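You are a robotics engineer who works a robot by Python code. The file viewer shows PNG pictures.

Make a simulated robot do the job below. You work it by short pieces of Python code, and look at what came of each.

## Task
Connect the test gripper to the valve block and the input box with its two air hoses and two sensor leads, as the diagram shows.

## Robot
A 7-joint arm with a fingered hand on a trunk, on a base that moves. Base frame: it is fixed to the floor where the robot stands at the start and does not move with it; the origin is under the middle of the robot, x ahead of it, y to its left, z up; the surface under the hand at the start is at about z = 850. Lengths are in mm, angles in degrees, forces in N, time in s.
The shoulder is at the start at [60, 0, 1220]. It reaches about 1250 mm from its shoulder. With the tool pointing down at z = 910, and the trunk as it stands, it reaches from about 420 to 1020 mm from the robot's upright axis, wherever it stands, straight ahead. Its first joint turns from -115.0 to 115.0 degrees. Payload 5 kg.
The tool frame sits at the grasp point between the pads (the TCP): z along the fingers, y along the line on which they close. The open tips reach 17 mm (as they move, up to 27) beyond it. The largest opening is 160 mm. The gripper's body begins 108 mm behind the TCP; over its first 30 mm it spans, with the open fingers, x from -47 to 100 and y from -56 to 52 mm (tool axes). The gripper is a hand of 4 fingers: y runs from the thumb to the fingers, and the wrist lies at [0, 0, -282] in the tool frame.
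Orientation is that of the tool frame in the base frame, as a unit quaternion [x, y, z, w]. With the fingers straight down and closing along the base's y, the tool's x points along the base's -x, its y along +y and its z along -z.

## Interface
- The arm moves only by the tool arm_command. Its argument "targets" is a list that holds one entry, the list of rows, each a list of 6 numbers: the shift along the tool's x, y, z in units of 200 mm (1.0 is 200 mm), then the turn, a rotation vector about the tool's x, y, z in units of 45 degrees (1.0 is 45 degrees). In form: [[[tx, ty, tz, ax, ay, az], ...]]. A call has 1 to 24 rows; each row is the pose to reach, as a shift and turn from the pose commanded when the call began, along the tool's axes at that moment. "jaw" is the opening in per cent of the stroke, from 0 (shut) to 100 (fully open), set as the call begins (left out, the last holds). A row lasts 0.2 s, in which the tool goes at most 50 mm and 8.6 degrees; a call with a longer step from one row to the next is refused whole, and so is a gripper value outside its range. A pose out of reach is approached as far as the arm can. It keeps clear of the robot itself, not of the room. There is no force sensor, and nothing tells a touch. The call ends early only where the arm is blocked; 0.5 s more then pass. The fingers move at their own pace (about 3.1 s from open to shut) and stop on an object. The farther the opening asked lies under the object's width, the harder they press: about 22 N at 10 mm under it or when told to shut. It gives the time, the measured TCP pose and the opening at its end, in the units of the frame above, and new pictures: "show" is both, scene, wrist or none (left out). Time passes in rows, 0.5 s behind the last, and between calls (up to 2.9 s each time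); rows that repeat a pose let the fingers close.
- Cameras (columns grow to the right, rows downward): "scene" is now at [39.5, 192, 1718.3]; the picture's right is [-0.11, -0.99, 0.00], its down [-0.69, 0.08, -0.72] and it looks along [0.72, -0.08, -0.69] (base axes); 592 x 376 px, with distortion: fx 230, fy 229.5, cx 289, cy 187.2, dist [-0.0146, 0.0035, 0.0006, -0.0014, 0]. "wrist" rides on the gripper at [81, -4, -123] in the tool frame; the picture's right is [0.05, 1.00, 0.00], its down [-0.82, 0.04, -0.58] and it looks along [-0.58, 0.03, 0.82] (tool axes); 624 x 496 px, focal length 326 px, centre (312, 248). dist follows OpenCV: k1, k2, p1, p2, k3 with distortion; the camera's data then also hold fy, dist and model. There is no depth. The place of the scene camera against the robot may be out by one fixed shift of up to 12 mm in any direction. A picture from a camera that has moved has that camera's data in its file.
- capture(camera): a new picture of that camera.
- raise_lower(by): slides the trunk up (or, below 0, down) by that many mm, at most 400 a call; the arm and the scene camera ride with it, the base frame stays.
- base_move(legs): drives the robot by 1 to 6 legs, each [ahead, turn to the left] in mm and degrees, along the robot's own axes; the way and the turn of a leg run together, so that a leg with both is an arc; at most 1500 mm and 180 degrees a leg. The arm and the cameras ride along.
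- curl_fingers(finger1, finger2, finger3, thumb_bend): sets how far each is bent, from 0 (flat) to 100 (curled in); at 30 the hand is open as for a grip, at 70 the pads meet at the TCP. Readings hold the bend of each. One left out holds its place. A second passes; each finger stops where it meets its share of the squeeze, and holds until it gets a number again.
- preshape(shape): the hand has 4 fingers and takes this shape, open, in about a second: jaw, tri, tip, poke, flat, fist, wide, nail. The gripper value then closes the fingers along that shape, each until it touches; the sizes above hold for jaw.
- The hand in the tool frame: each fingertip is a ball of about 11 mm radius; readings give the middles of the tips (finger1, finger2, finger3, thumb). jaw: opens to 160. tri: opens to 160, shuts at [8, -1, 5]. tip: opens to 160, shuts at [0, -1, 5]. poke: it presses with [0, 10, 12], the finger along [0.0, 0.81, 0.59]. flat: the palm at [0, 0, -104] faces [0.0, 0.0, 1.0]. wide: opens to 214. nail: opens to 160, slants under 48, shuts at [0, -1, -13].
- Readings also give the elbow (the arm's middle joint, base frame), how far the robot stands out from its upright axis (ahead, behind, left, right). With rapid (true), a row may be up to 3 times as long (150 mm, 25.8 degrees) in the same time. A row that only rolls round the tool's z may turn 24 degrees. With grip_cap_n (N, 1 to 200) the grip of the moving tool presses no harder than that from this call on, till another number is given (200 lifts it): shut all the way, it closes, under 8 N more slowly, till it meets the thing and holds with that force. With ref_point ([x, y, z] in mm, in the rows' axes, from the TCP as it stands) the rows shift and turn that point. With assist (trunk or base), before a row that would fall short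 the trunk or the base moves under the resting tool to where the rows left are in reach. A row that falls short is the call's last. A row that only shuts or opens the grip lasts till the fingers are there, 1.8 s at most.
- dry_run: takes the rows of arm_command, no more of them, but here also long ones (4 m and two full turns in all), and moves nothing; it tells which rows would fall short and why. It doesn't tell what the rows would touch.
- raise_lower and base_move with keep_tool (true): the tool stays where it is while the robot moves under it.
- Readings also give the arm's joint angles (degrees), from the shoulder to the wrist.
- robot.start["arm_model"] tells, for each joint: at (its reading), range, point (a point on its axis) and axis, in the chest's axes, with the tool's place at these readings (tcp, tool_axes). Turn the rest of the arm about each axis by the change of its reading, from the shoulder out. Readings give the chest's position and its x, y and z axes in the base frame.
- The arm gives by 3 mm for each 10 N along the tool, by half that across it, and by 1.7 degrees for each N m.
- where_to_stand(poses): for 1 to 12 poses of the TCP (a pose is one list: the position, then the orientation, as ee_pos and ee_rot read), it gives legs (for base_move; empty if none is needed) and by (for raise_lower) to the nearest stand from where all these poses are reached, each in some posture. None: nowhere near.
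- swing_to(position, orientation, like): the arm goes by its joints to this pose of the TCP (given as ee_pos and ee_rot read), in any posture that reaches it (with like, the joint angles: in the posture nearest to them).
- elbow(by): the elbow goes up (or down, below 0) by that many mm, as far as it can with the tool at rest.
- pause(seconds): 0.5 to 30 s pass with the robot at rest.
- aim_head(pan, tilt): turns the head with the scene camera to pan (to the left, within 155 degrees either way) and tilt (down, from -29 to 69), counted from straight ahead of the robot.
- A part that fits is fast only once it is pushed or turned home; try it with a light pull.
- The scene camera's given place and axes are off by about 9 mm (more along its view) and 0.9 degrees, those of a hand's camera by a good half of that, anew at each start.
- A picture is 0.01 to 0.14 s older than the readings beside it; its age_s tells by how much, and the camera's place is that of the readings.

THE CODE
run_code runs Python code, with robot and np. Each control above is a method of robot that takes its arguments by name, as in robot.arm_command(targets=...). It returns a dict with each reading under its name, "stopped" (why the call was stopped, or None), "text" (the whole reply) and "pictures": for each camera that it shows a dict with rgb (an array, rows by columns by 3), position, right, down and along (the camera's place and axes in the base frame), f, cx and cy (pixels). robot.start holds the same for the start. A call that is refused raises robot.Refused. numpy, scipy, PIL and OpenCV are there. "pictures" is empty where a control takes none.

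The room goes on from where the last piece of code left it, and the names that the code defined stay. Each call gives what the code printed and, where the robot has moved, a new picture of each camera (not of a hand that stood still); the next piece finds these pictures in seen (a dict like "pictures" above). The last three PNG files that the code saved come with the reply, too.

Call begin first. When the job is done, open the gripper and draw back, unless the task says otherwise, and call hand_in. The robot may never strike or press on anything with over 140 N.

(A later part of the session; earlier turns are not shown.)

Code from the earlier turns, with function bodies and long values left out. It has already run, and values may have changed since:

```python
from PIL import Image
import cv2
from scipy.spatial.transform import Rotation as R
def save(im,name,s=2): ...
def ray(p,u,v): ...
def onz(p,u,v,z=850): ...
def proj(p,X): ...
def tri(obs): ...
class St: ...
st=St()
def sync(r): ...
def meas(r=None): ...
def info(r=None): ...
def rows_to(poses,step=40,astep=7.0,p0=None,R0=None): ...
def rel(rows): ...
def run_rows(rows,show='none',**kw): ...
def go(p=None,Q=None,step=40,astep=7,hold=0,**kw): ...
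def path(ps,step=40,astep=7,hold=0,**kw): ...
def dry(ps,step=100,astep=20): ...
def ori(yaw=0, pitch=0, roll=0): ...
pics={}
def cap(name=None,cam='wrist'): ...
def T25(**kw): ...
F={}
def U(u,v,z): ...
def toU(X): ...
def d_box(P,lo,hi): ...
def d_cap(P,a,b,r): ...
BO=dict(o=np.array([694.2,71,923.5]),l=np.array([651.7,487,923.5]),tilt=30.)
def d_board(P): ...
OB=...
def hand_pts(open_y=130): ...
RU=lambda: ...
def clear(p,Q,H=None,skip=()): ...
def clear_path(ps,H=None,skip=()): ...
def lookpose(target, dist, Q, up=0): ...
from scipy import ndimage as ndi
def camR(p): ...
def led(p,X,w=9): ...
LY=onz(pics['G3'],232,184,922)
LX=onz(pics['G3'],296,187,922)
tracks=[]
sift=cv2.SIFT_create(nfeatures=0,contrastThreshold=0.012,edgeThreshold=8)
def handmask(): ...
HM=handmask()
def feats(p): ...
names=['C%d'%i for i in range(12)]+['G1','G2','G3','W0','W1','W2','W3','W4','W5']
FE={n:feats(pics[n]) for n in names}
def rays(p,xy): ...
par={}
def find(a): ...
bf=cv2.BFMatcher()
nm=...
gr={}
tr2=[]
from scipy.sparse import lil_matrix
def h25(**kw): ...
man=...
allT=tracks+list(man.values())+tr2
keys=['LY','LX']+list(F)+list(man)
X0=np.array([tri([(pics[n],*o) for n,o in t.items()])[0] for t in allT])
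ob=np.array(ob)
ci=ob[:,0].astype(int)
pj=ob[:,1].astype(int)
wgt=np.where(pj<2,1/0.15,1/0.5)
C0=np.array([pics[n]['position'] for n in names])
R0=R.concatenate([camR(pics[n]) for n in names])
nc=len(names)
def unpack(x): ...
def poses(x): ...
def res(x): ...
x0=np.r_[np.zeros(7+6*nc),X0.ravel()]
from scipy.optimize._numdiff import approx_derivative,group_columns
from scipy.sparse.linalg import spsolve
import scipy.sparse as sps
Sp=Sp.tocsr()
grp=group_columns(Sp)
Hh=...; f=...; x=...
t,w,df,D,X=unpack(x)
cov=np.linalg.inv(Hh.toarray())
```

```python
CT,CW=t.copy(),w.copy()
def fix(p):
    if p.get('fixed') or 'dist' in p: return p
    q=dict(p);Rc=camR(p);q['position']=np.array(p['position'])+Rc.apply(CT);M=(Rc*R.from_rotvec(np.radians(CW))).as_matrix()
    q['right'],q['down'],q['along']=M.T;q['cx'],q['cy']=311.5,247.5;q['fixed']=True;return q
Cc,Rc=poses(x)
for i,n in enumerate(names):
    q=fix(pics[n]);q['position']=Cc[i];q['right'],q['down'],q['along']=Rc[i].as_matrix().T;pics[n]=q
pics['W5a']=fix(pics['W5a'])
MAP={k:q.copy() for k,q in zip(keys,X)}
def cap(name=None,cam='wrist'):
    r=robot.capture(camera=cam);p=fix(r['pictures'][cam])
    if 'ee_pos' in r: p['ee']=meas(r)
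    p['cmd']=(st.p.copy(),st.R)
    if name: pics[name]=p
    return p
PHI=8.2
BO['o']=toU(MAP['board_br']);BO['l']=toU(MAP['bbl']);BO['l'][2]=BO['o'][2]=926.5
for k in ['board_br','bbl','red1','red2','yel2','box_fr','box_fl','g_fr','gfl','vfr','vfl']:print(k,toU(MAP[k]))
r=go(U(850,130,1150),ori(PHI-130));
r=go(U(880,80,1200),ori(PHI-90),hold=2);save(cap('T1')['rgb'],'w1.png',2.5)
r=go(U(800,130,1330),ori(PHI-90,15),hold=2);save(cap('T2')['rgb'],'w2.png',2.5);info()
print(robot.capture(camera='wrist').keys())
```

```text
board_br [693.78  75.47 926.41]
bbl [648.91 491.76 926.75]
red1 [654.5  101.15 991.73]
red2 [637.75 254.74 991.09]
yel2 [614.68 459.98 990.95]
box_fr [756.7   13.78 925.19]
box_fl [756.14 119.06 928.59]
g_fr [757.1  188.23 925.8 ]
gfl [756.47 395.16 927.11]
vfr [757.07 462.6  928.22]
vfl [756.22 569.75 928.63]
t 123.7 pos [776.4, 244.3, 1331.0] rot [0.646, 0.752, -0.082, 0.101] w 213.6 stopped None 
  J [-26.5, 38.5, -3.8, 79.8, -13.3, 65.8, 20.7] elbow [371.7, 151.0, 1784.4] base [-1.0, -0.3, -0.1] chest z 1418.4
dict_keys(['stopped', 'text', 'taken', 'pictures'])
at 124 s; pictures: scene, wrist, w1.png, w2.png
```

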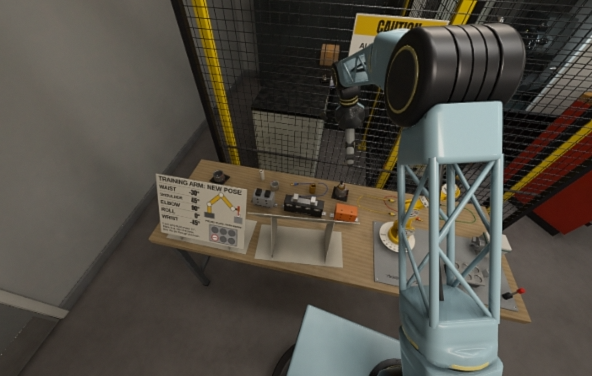

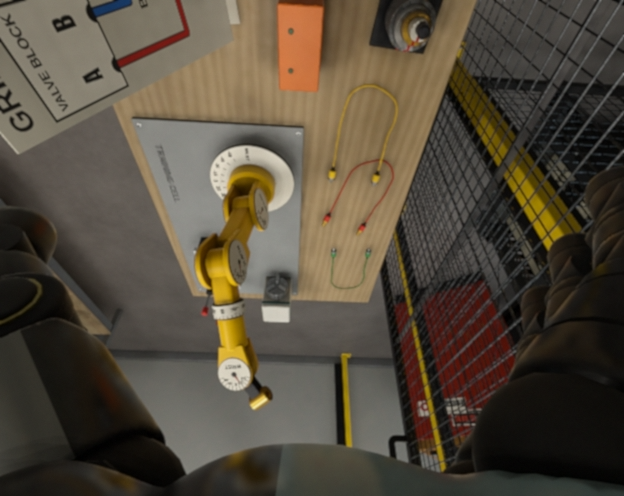

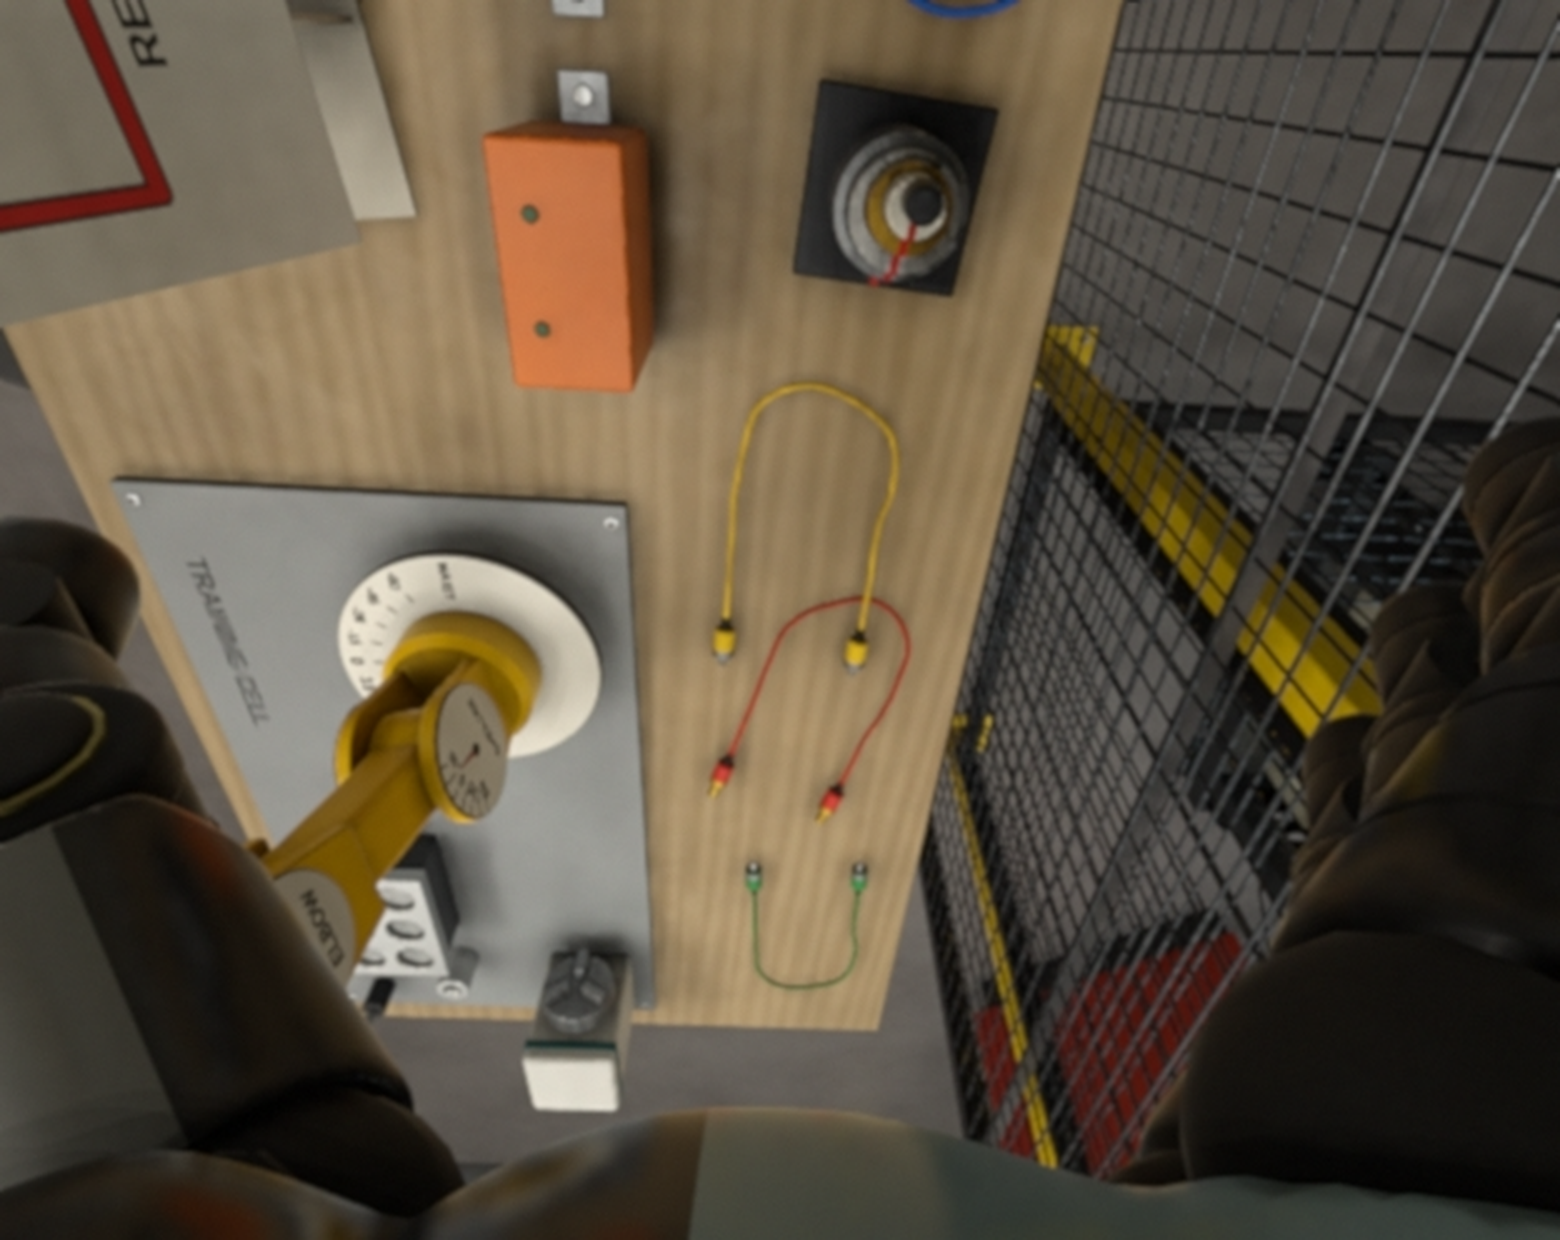

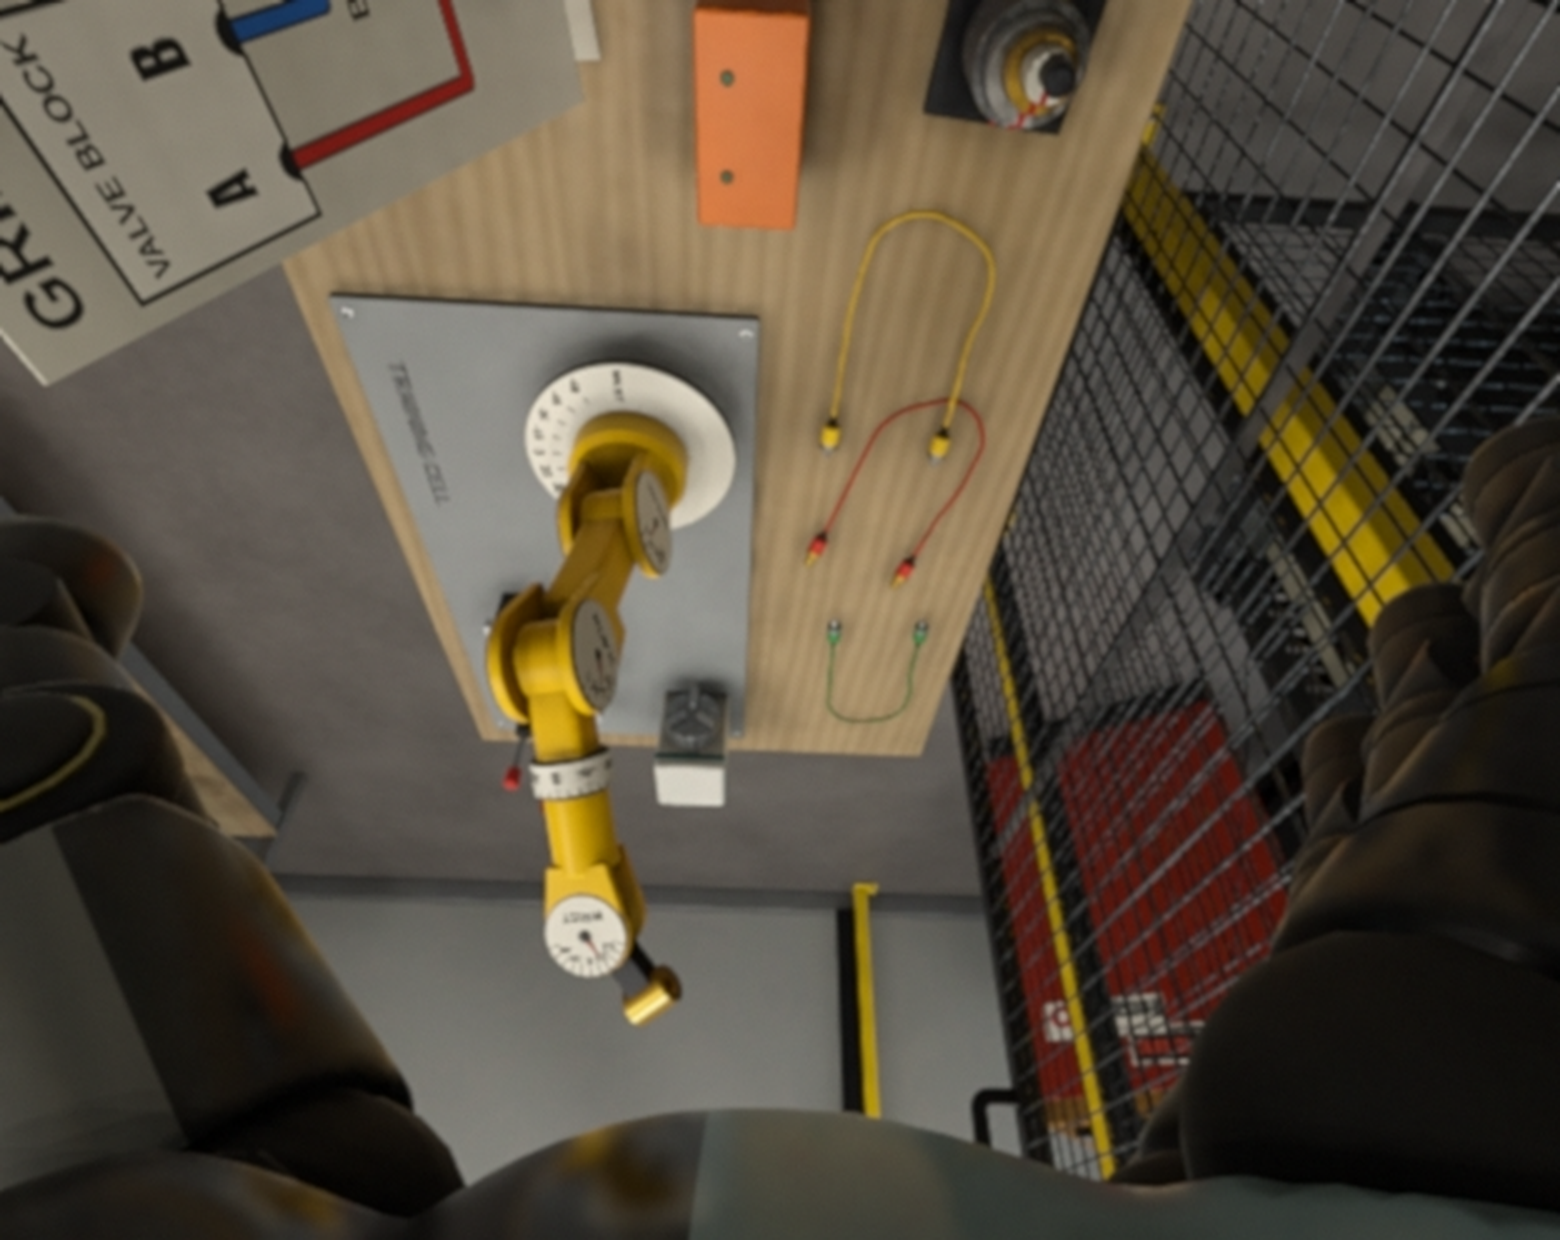

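```python
def TU(**kw):
    X,e=tri([(pics[k],(v[0]+.5)/(3 if k[0]=='S' else 2.5)-.5,(v[1]+.5)/(3 if k[0]=='S' else 2.5)-.5) for k,v in kw.items()]);return toU(X),np.round(np.array(e).ravel(),1)
def OU(k,a,b,z=850,s=2.5): return toU(onz(pics[k],(a+.5)/s-.5,(b+.5)/s-.5,z))
print('wrist dial',TU(T2=(585,936),S0=(1075,418),S1=(1233,515)))
print('tip',TU(T2=(652,995),S0=(1090,382),S1=(1255,482)))
print('roll ring',TU(T2=(571,778),S0=(1026,482),S1=(1168,557),W1=(388,540)))
print('elbow',TU(T2=(552,660),S0=(1003,528),S1=(1128,580),W1=(540,450)))
print('shoulder dial',TU(T2=(650,522),T1=(472,752)))
print('board top',TU(T2=(46,384),S0=(862,603),S1=(997,645)))
print('stack top',TU(T2=(1057,76),T1=(924,203),G3=(765,880)))
print('base disc',OU('T1',470,650,860),OU('T1',600,670,860))
print('spindle box',TU(T2=(724,804),T1=(619,1108)),TU(T2=(656,757),T1=(525,1045)))
print('table corner',OU('T1',878,1031),OU('T1',1040,350),OU('T2',485,738),OU('T2',283,260))
print('fence post foot',OU('T1',1075,345,0),OU('T2',1152,125,0))
print('fence rail',TU(T1=(1238,620),T2=(1262,430)))
for n,a in dict(y1=(723,640),y2=(856,651),r1=(722,773),r2=(831,802),g1=(754,882),g2=(859,882),gl=(800,986)).items():print(n,OU('T1',*a,856))
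print('base corner',TU(S0=(785,1027),S1=(877,910)))
r=go(U(850,300,1150),ori(PHI-60))
r=go(U(900,380,1010),ori(PHI-90,-10),hold=2);save(cap('B1')['rgb'],'w1.png',2.5);info()
```

```text
wrist dial (array([ 705.89, -245.04, 1265.02]), array([-2.1, -4.7,  0.3, -0.3,  0.6, -1.5]))
tip (array([ 745.23, -278.38, 1287.63]), array([-2.1, -4.4, -0.2, -0.2,  0.9, -1.4]))
roll ring (array([ 693.14, -187.07, 1192.27]), array([-2.2, -5.6,  0.3, -1.2,  2. , -1.3,  5. , -2.6]))
elbow (array([ 681.6 , -146.82, 1139.52]), array([ 0. , -4. , -2.5, -2.3,  2.3,  1. , -2.7, -4. ]))
shoulder dial (array([ 718.48, -189.28,  982.3 ]), array([ 0. ,  0.2, -0. , -0.3]))
board top (array([ 543.75,   64.12, 1185.12]), array([-4.4, -6.6,  0.6,  0.1,  1. , -0.8]))
stack top (array([941.61, 109.21, 957.  ]), array([ 0.6, -0.2, -0.7,  0.7,  0.4, -0.2]))
base disc [ 676.33 -210.12  860.  ] [ 768.95 -223.44  860.  ]
spindle box (array([ 773.43, -677.89,  961.99]), array([-0. , -0.1,  0.1,  0.1])) (array([ 694.92, -580.3 ,  955.36]), array([-0.2, -0.4,  0.2,  0.5]))
table corner [1040.16 -733.    850.  ] [1039.75   22.95  850.  ] [ 443.08 -730.09  850.  ] [442.6  -67.77 850.  ]
fence post foot [1377.52 -208.1     0.  ] [1395.52 -211.16    0.  ]
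fence rail (array([1003.28,   46.22, 1158.94]), array([-0.5, -0. ,  0.3,  0. ]))
y1 [ 858.8  -193.78  856.  ]
y2 [ 955.93 -198.33  856.  ]
r1 [ 860.16 -329.64  856.  ]
r2 [ 952.5  -358.99  856.  ]
g1 [ 891.7  -469.45  856.  ]
g2 [ 988.06 -463.99  856.  ]
gl [ 945.98 -637.95  856.  ]
base corner (array([ 198.54,  207.87, 1238.39]), array([ -3.1, -12.8,   0.5,   8.9]))
t 127.5 pos [837.7, 505.6, 1010.0] rot [0.651, 0.755, 0.057, -0.063] w 213.6 stopped None 
  J [-26.9, 76.3, 8.8, 46.2, 0.7, 54.0, 20.0] elbow [495.4, 228.0, 1497.9] base [-1.0, -0.3, -0.1] chest z 1418.3
at 128 s; pictures: scene, wrist, w1.png
```

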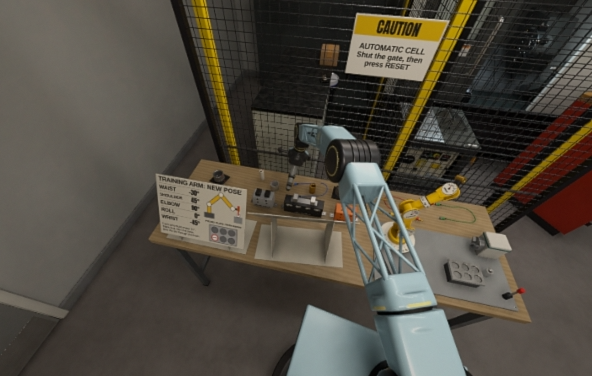

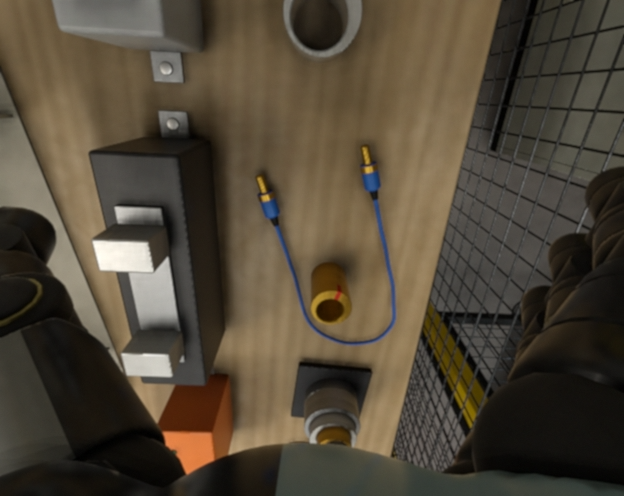

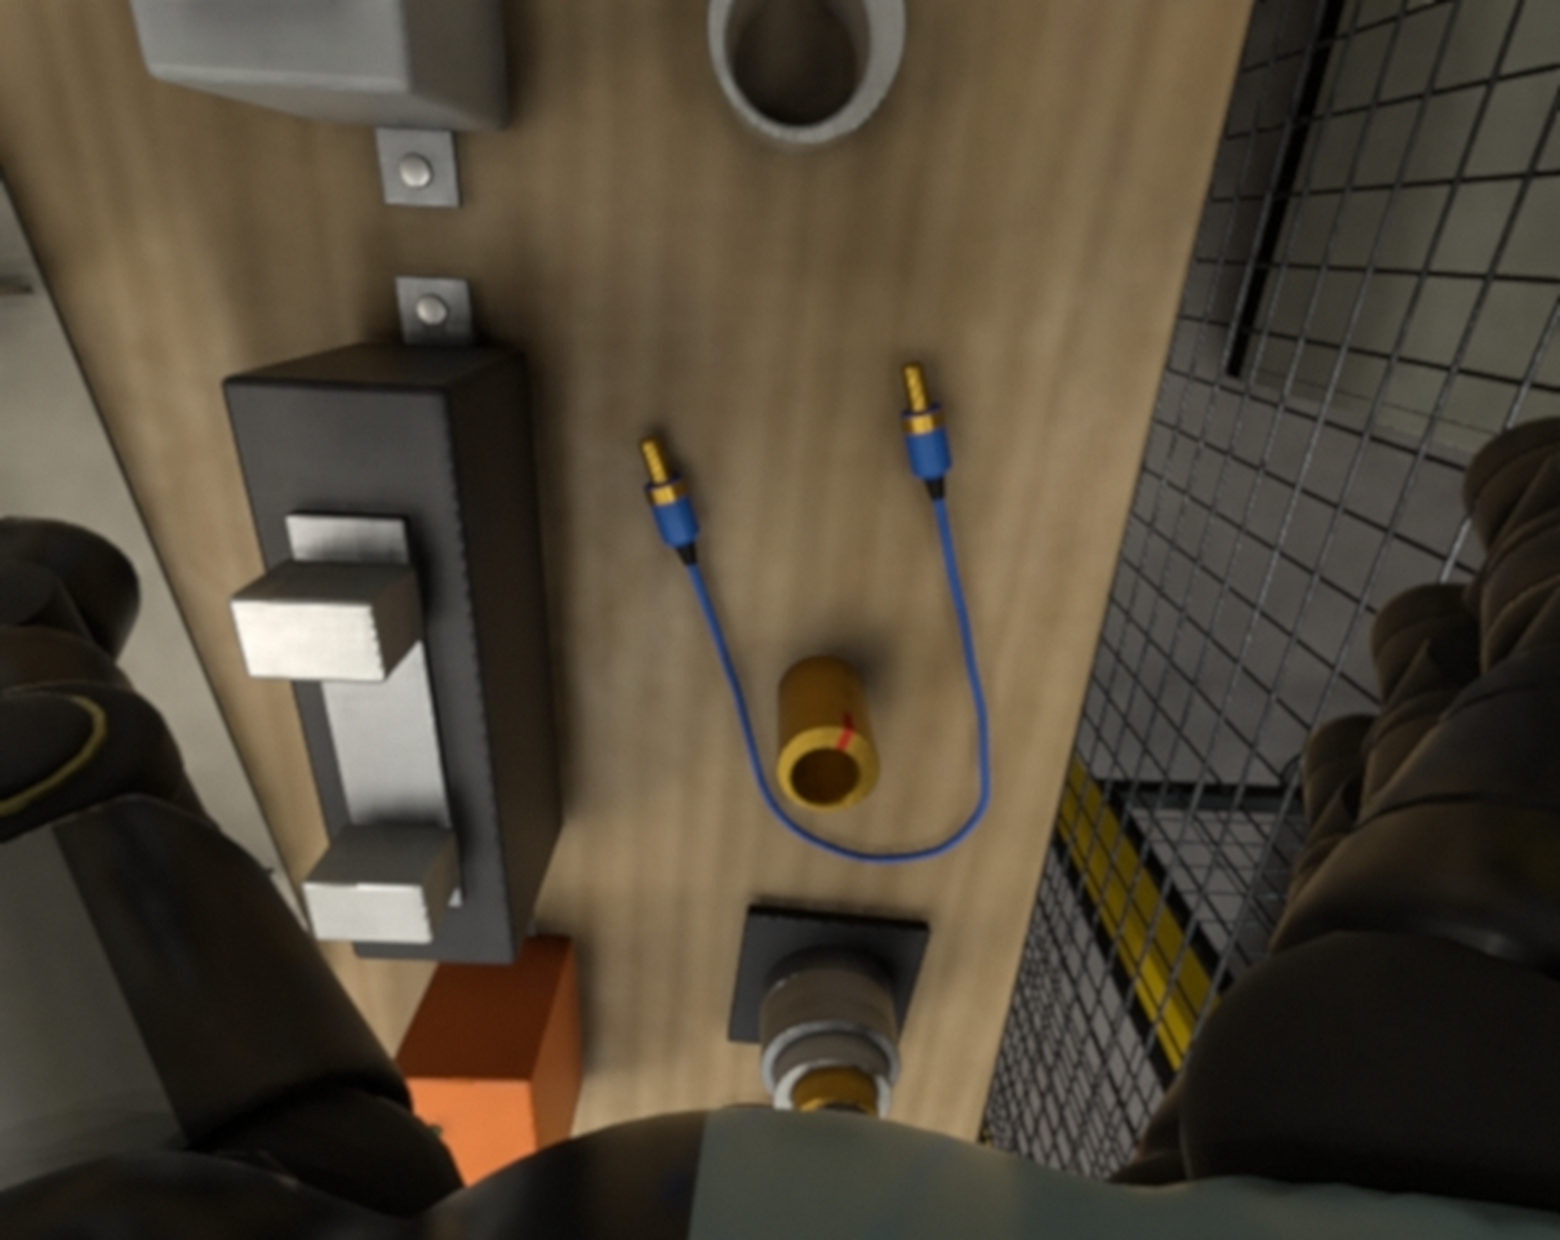

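```python
def rail(obs):
    A=[];b=[]
    for k,(a,c) in obs:
        o,d=ray(pics[k],a/2.5,c/2.5);o=toU(o);d=toU(d);n=np.array([d[2],-d[0]]);n/=np.linalg.norm(n);A.append(n);b.append(n@o[[0,2]])
    s=np.linalg.lstsq(np.array(A),np.array(b),rcond=None)[0];return s,np.array(A)@s-b
print(rail([('T1',(1238,620)),('T2',(1262,430)),('W2',(900,750)),('W3',(900,952)),('G1',(900,972)),('W0',(900,935)),('W1',(1000,778))]))
from PIL import ImageDraw
def topview(p,u0,v0,z,half=60,s=6,grid=10,hv=None):
    # picture: up = +u (away from robot), left = +v
    hv=hv or half
    nu,nv=int(2*half*s),int(2*hv*s)
    uu=u0+half-(np.arange(nu)+.5)/s;vv=v0+hv-(np.arange(nv)+.5)/s
    UU,VV=np.meshgrid(uu,vv,indexing='ij')
    X=R.from_euler('z',PHI,degrees=True).apply(np.c_[UU.ravel(),VV.ravel(),np.full(UU.size,z)])
    m=proj(p,X).reshape(nu,nv,2).astype(np.float32)
    im=Image.fromarray(cv2.remap(p['rgb'],m[...,0],m[...,1],cv2.INTER_CUBIC));d=ImageDraw.Draw(im)
    if grid:
        gu=np.arange(np.ceil((u0-half)/grid)*grid,u0+half,grid);gv=np.arange(np.ceil((v0-hv)/grid)*grid,v0+hv,grid)
        for a in gu:
            y=(u0+half-a)*s;d.text((2,y-5),'%d'%a,fill=(255,255,255))
            for b in gv:
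                xx=(v0+hv-b)*s;d.ellipse([xx-1,y-1,xx+1,y+1],fill=(255,255,255))
        for b in gv: d.text(((v0+hv-b)*s-8,2),'%d'%b,fill=(255,255,255))
    return np.array(im)
save(topview(pics['B1'],915,340,857,70,10,hv=50),'a.png',1)
save(topview(pics['B1'],930,300,852,110,4,grid=20,hv=170),'b.png',1)
```

```text
(array([1274.27,  783.86]), array([ 2.36,  6.26, -3.23, -6.93, -1.6 ,  0.8 ,  2.28]))
at 128 s; pictures: a.png, b.png
```

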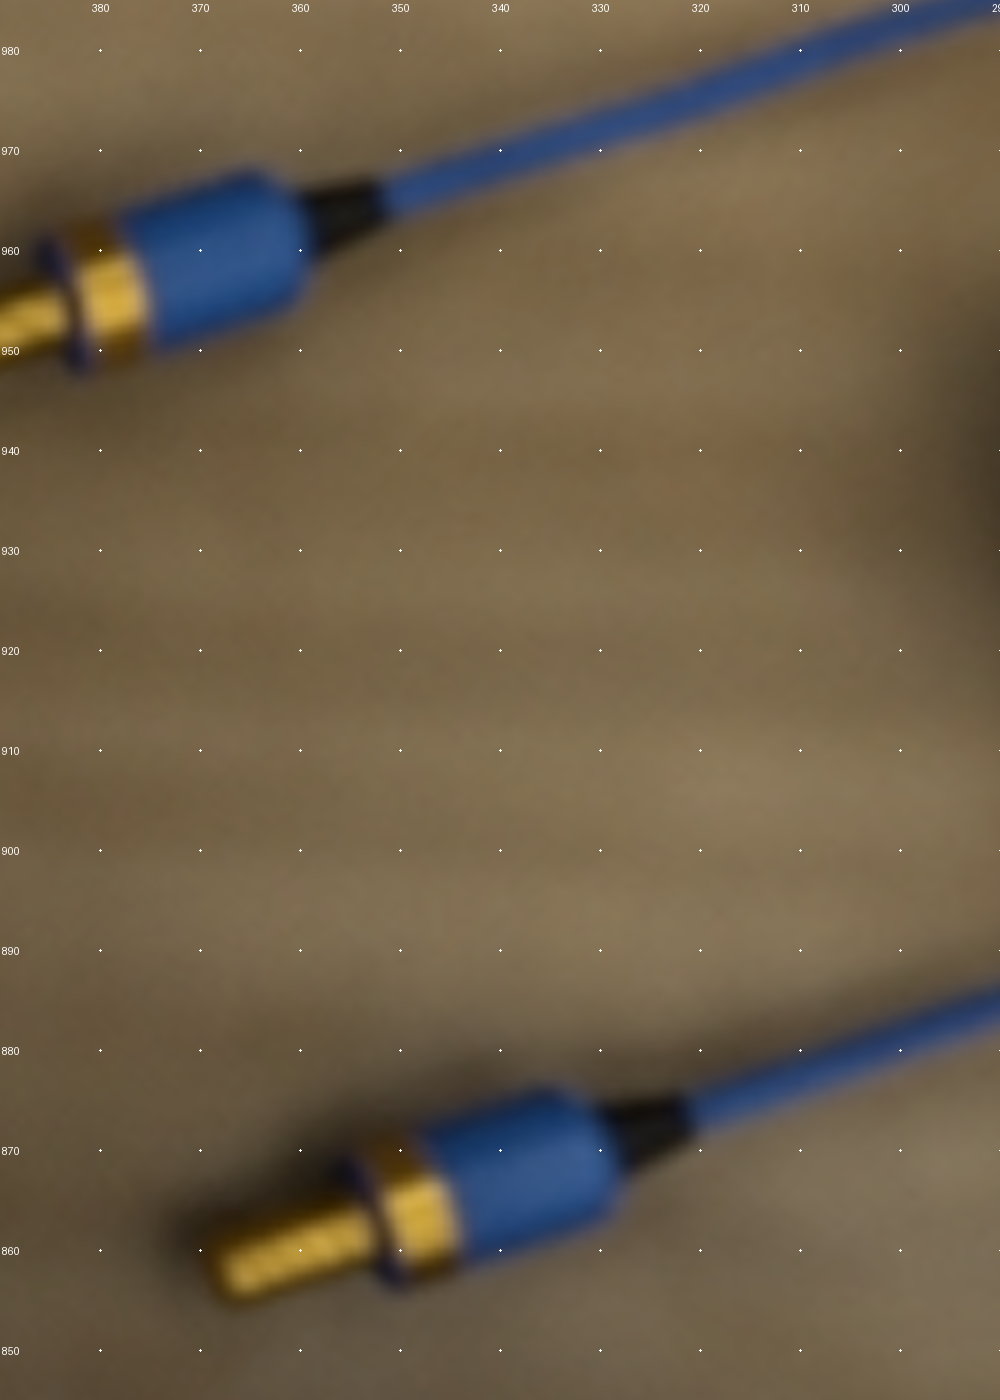

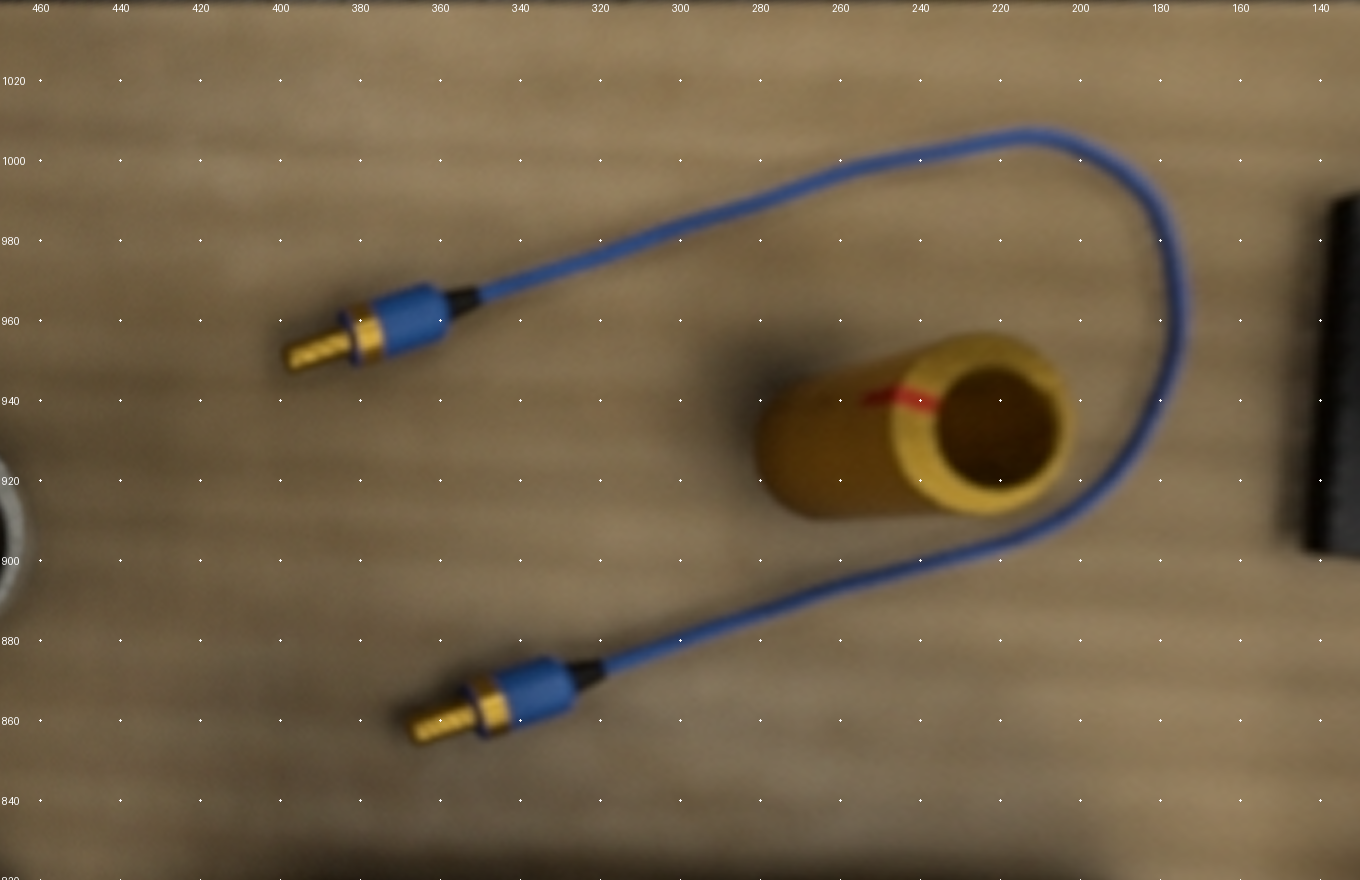

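```python
OB.update(box=lambda P:d_box(P,[756.5,13,840],[815,120,928.5]),
 grip=lambda P:np.minimum(d_box(P,[756.5,188,840],[815,396,928.5]),d_box(P,[770,220,900],[802,362,963])),
 valve=lambda P:np.minimum(d_box(P,[756.5,462,840],[815,570,928.5]),d_box(P,[766,478,900],[806,556,950])),
 stack=lambda P:np.minimum(d_cap(P,[941,109,850],[941,109,885],34),d_cap(P,[941,109,850],[941,109,947],16)),
 brass=lambda P:d_cap(P,[928,263,850],[928,263,893],19),
 ring=lambda P:d_cap(P,[908,470,850],[908,470,872],28),
 tube=lambda P:d_cap(P,[955,560,850],[955,560,915],12),
 knob=lambda P:d_cap(P,[711,689,850],[711,689,940],26),
 fence=lambda P:1250-P[:,0],table=lambda P:P[:,2]-850,
 spindle=lambda P:d_box(P,[685,-690,850],[785,-540,965]),
 tarm=lambda P:np.min([d_box(P,[590,-305,850],[775,-115,864]),d_cap(P,[685,-205,860],[685,-195,982],58),d_cap(P,[685,-190,982],[682,-150,1135],52),d_cap(P,[682,-150,1135],[712,-245,1265],47),d_cap(P,[712,-245,1265],[748,-280,1290],35)],0))
L1,L2=499.4,466.0
def shoulder(r=None):
    r=r or st.r;return np.array(r['chest position'])+60*np.array(r['chest axes'][0])
def arm_pts(p,Q,elbow=None,sw=0,S=None):
    S=shoulder() if S is None else S;Wp=p+Q.apply([0,0,-282])
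    if elbow is None:
        d=Wp-S;L=np.linalg.norm(d);e=d/L;a=(L1**2-L2**2+L*L)/(2*L);h=np.sqrt(max(L1**2-a*a,0))
        up=np.array([0,0,1.])-e[2]*e;up/=np.linalg.norm(up);elbow=S+a*e+h*R.from_rotvec(e*np.radians(sw)).apply(up)
    P=[np.r_[Wp+(elbow-Wp)*t,55+20*t] for t in np.linspace(0,1,12)]+[np.r_[S+(elbow-S)*t,80] for t in np.linspace(0.3,1,6)]
    return np.array(P)
def armclear(p,Q,elbow=None,sws=(-25,0,25),S=None):
    out=[]
    for sw in (sws if elbow is None else [0]):
        A=arm_pts(p,Q,elbow,sw,S);P=RU().apply(A[:,:3]);d={k:float((OB[k](P)-A[:,3]).min()) for k in('tarm','board','board2','fence','spindle')};k=min(d,key=d.get);out.append((round(d[k]),k))
    return out
p,Q=meas();print(np.linalg.norm(np.array(st.r['elbow'])-shoulder()),np.linalg.norm(np.array(st.r['elbow'])-p-Q.apply([0,0,-282])))
print(armclear(p,Q,np.array(st.r['elbow'])),armclear(p,Q))
for pp,Q in [(U(900,-100,960),ori(PHI-90)),(U(900,-140,930),ori(PHI-90,15)),(U(859,-194,867),ori(PHI-90)),(U(956,-198,867),ori(PHI-90)),(U(742,20,945),ori(PHI,0,10))]:
    print(toU(pp),clear(pp,Q,skip=['table']),armclear(pp,Q))
```

```text
497.63078682895014 467.2656494509824
[(187, 'board')] [(172, 'board'), (187, 'board'), (183, 'board')]
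[ 900. -100.  960.] (60.8, 'tarm') [(96, 'tarm'), (79, 'tarm'), (48, 'tarm')]
[ 900. -140.  930.] (38.8, 'tarm') [(102, 'tarm'), (84, 'tarm'), (52, 'tarm')]
[ 859. -194.  867.] (-19.2, 'tarm') [(-9, 'tarm'), (-33, 'tarm'), (-64, 'tarm')]
[ 956. -198.  867.] (46.4, 'tarm') [(-23, 'tarm'), (-35, 'tarm'), (-51, 'tarm')]
[742.  20. 945.] (31.9, 'board') [(54, 'tarm'), (54, 'tarm'), (54, 'tarm')]
at 128 s; pictures: none, as the robot has not moved
```

```python
ps=[(U(900,300,1080),ori(PHI-90)),(U(900,0,1060),ori(PHI-90)),(U(915,-130,935),ori(PHI-90,15))]
print(clear_path(ps))
r=path(ps,hold=2);info();p,Q=meas();print(armclear(p,Q,np.array(st.r['elbow'])))
y=cap('Y1');save(topview(y,907,-200,858,70,9,hv=50),'a.png',1)
ps=[(U(900,-40,1060),ori(PHI-90)),(U(850,20,1060),ori(PHI)),(U(750,20,960),ori(PHI))]
print(clear_path(ps))
r=path(ps,hold=2);info()
y=cap('X1');save(y['rgb'],'b.png',2.5)
```

```text
(47.9, 'grip')
t 131.5 pos [928.6, 3.3, 937.0] rot [0.648, 0.75, -0.085, 0.1] w 213.6 stopped None 
  J [-8.2, 76.6, -6.9, 56.8, -11.3, 46.6, 6.1] elbow [550.7, 68.7, 1492.4] base [-1.0, -0.3, -0.1] chest z 1417.9
[(104, 'tarm')]
(32.1, 'box')
t 136.5 pos [743.7, 124.8, 959.7] rot [-0.073, 0.997, -0.003, 0.001] w 213.6 stopped None 
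  J [2.1, 61.2, 17.2, 94.2, -32.4, 29.6, -63.1] elbow [516.2, -2.6, 1625.5] base [-1.0, -0.3, -0.1] chest z 1417.9
at 137 s; pictures: scene, wrist, a.png, b.png
```

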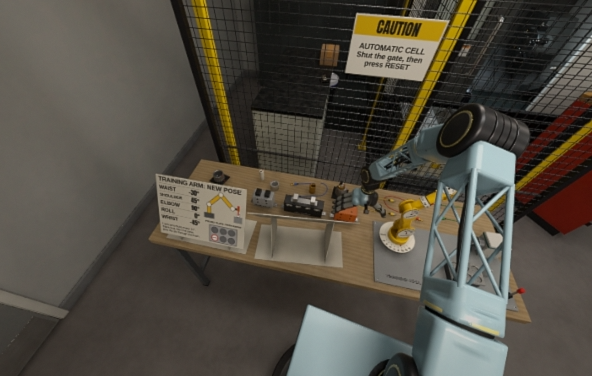

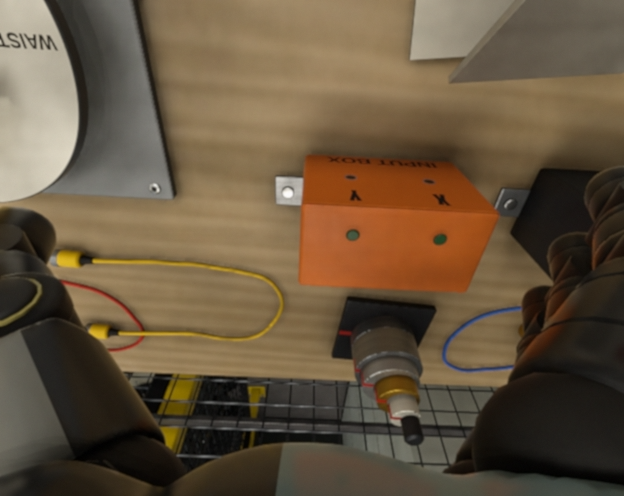

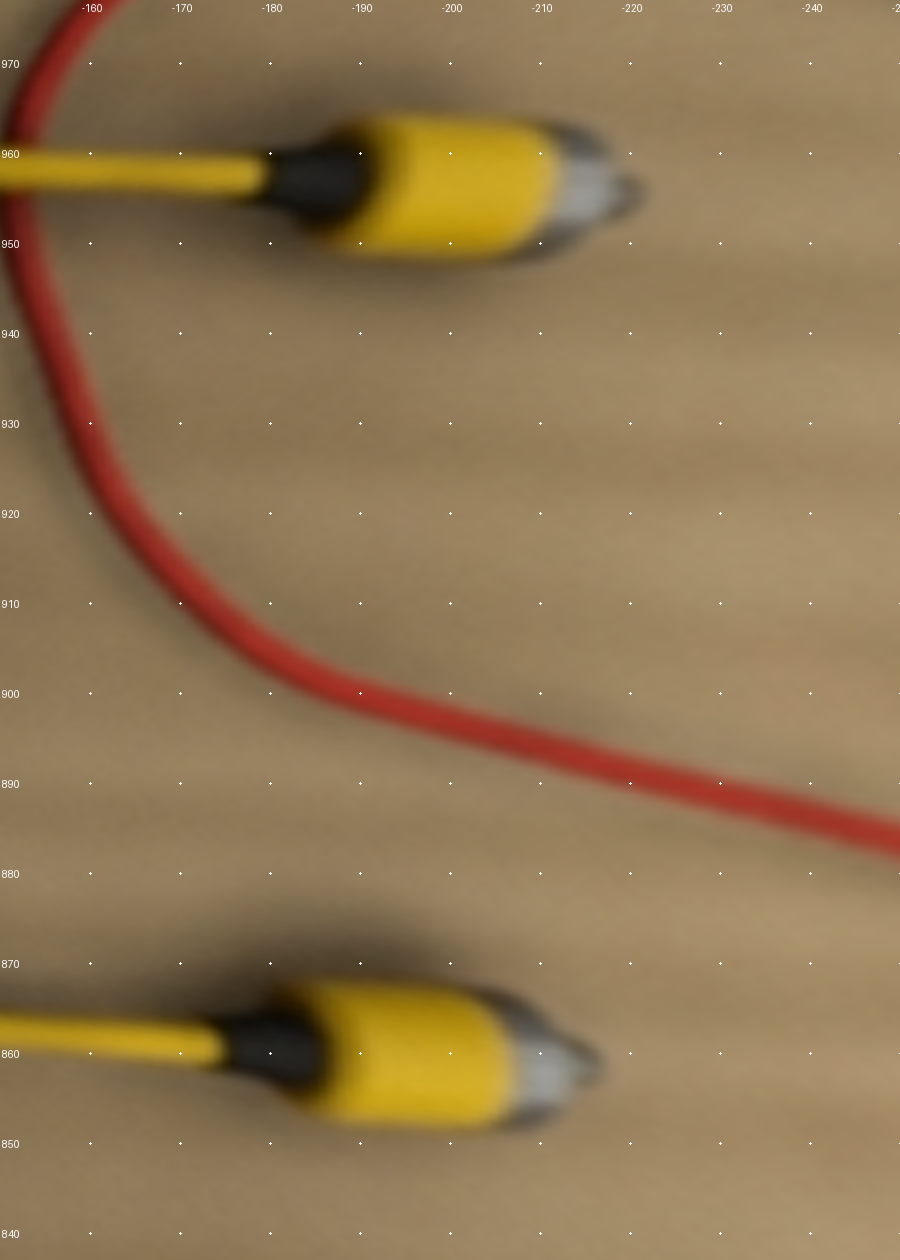

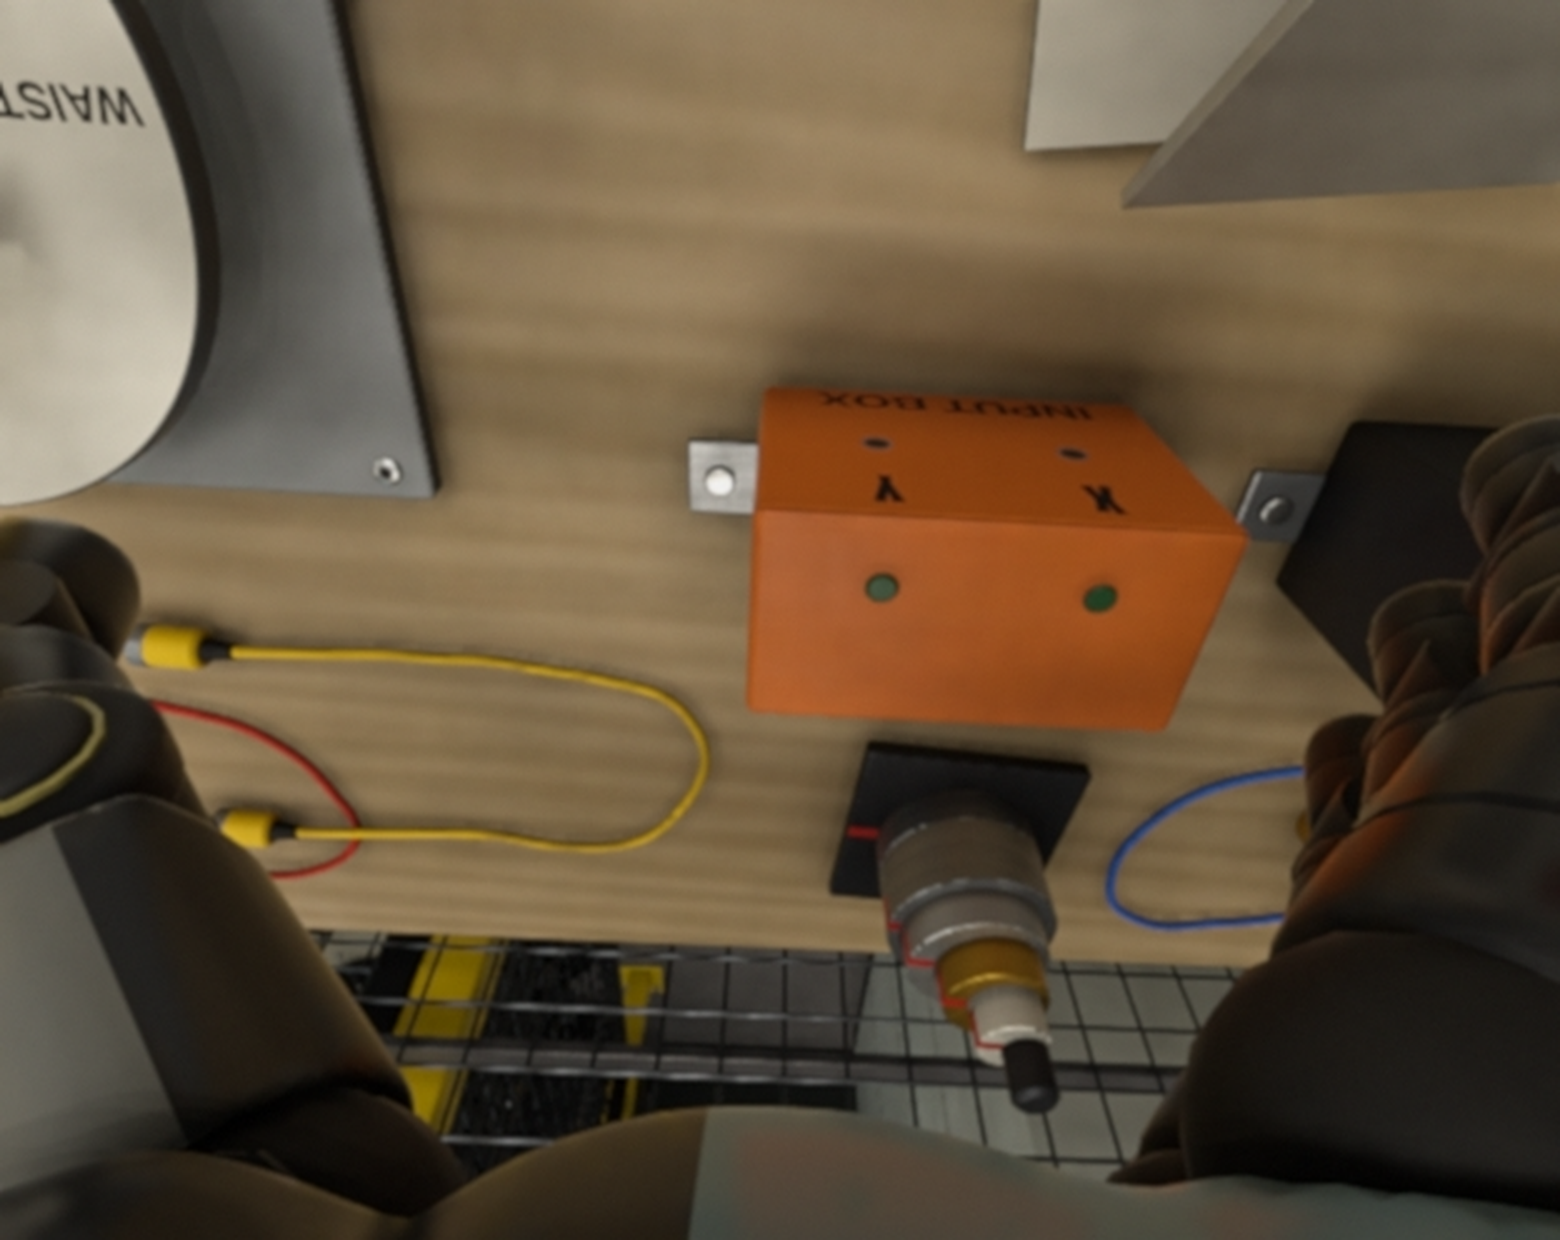

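```python
# mount as given: use start reply (same readings)
pe,Qe=meas(robot.start)
g=robot.start['pictures']['wrist']
mp=Qe.inv().apply(g['position']-pe);mR=Qe.inv()*camR(g);print(mp,np.degrees(mR.as_rotvec()))
r=go(U(800,100,1100),ori(PHI),show='wrist',hold=2);g=r['pictures']['wrist'];pe,Qe=meas(r)
print(Qe.inv().apply(g['position']-pe),np.degrees((Qe.inv()*camR(g)).as_rotvec()))
MP=(mp+Qe.inv().apply(g['position']-pe))/2;MR=R.concatenate([mR,Qe.inv()*camR(g)]).mean()
MP=MP+MR.apply(CT);MR=MR*R.from_rotvec(np.radians(CW));print('true mount',MP,MR.as_matrix())
def camat(p,Q,rgb=None):
    M=(Q*MR).as_matrix();return dict(position=np.array(p)+Q.apply(MP),right=M[:,0],down=M[:,1],along=M[:,2],f=325.7,cx=311.5,cy=247.5,fixed=True,rgb=rgb)
TC=camat(np.zeros(3),R.identity())
def onx(u,v,x):
    o,d=ray(TC,u,v);return o+d*(x-o[0])/d[0]
for hw in (10,12,14):
    print(hw,'f3 DIP',onx(297,314,-30+hw),'f1 DIP',onx(297,181,30+hw),'f3 PIP',onx(397,340,-30+hw),'f1 PIP',onx(447,198,30+hw))
print(proj(TC,[[29.8,-24.6,-52.4],[-29.4,-25.5,-46.4],[0,13.8,6],[0,-16.2,4.3],[0,-1,9],[-31,-1,9]]))
for hw in(12,14,16): print('tip shape jaw5: thumb IP',onx(1172/1.4-624,312/1.4,hw),'thumb MP',onx(1058/1.4-624,378/1.4,hw),'f2 DIP',onx(1422/1.4-624,315/1.4,hw-2),'f2 PIP',onx(1528/1.4-624,402/1.4,hw-2))
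```

```text
[  82.34   -4.   -121.74] [-28.16 -26.82  84.09]
[  84.21   -4.9  -122.3 ] [-28.17 -26.61  84.07]
true mount [  81.35   -2.16 -127.11] [[ 0.05 -0.82 -0.57]
 [ 1.    0.04  0.02]
 [ 0.01 -0.57  0.82]]
10 f3 DIP [-20.    -3.82 -31.21] f1 DIP [ 40.    -5.17 -32.19] f3 PIP [-20.    35.94 -42.95] f1 PIP [ 40.    39.61 -39.35]
12 f3 DIP [-18.    -3.79 -33.1 ] f1 DIP [ 42.    -5.02 -36.78] f3 PIP [-18.    35.19 -44.61] f1 PIP [ 42.    37.59 -43.6 ]
14 f3 DIP [-16.    -3.76 -34.99] f1 DIP [ 44.    -4.88 -41.37] f3 PIP [-16.    34.44 -46.27] f1 PIP [ 44.    35.57 -47.84]
[[222.96 241.71]
 [240.13 356.96]
 [337.99 228.61]
 [274.93 227.7 ]
 [307.22 224.02]
 [304.86 273.36]]
tip shape jaw5: thumb IP [ 12.   -39.28 -13.47] thumb MP [ 12.   -57.63 -45.  ] f2 DIP [10.   35.56 -5.38] f2 PIP [ 10.    53.57 -44.43]
tip shape jaw5: thumb IP [ 14.   -38.21 -16.75] thumb MP [ 14.   -56.03 -47.36] f2 DIP [12.   34.5  -8.79] f2 PIP [ 12.    52.   -46.75]
tip shape jaw5: thumb IP [ 16.   -37.14 -20.02] thumb MP [ 16.   -54.43 -49.73] f2 DIP [ 14.    33.44 -12.21] f2 PIP [ 14.    50.44 -49.06]
at 138 s; pictures: scene, wrist
```

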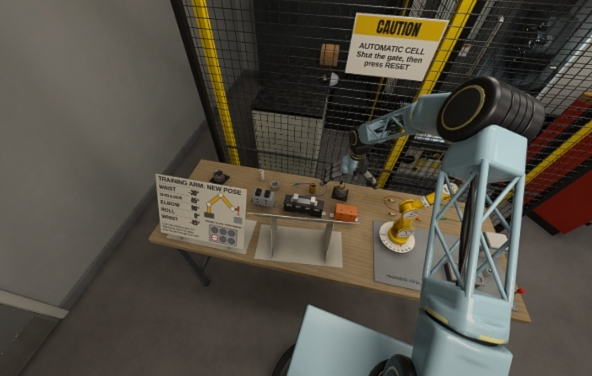

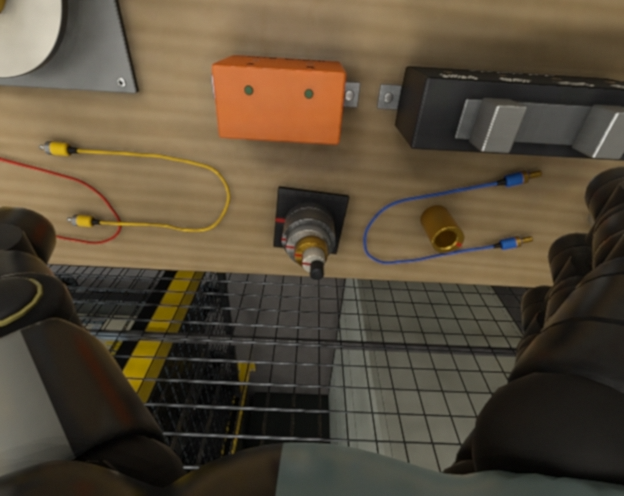

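```python
MP=np.array([81.5,-4.6,-122.0]);MR=R.from_rotvec(np.radians([-28.13,-26.7,84.05]));MP0,MR0=MP.copy(),MR
MP=MP+MR.apply(CT);MR=MR*R.from_rotvec(np.radians(CW));TC=camat(np.zeros(3),R.identity())
print('jaw L',TU(G1=(878,535),G2=(218,572),B1=(248,677)),TU(G1=(958,537),G2=(293,572),B1=(232,600)),TU(G1=(945,635),G2=(325,668),B1=(368,598)))
print('jaw R',TU(G1=(573,520),G3=(1238,530),B1=(318,940)),TU(G1=(648,520),G3=(1313,533),B1=(305,882)))
print('coil',TU(G1=(1380,541),G2=(757,572)),TU(G2=(1001,590),W3=(1160,375)))
sc=seen['scene'];print(sc['position'])
r=go(U(800,200,1350),ori(PHI))
pt=np.array([400,420,1700.]);Q=ori(-60)
print(dry([(np.array([600,350,1600.]),ori(-30)),(pt,Q)]))
```

```text
jaw L (array([768.05, 325.16, 961.8 ]), array([ 1.6,  0.6, -2.4, -1.1,  1.7, -0.4])) (array([767.55, 347.27, 961.27]), array([-0.2,  0.5, -0.7, -0.3, -0. , -0.9])) (array([801.73, 349.15, 962.35]), array([-0.4,  0.2,  0.8, -0.1, -0.5,  0.3]))
jaw R (array([768.61, 234.8 , 963.23]), array([-2.1,  1.3,  0.4, -0.1, -0.5, -2. ])) (array([768.18, 256.56, 962.27]), array([-1.4,  1.8,  0. , -0.8, -0.8, -1.5]))
coil (array([766.42, 480.01, 949.63]), array([-0. , -0.3,  0. ,  0.3])) (array([766.98, 553.81, 950.51]), array([-0.2, -0.1,  0.1,  0. ]))
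[  27.9  235.3 1906.9]
every row is in reach
fingertips at the last pose, as now bent (base frame): [[488.0, 504.0, 1712.0], [502.0, 477.0, 1711.0], [518.0, 452.0, 1712.0], [297.0, 357.0, 1716.0]]
at 140 s; pictures: scene, wrist
```

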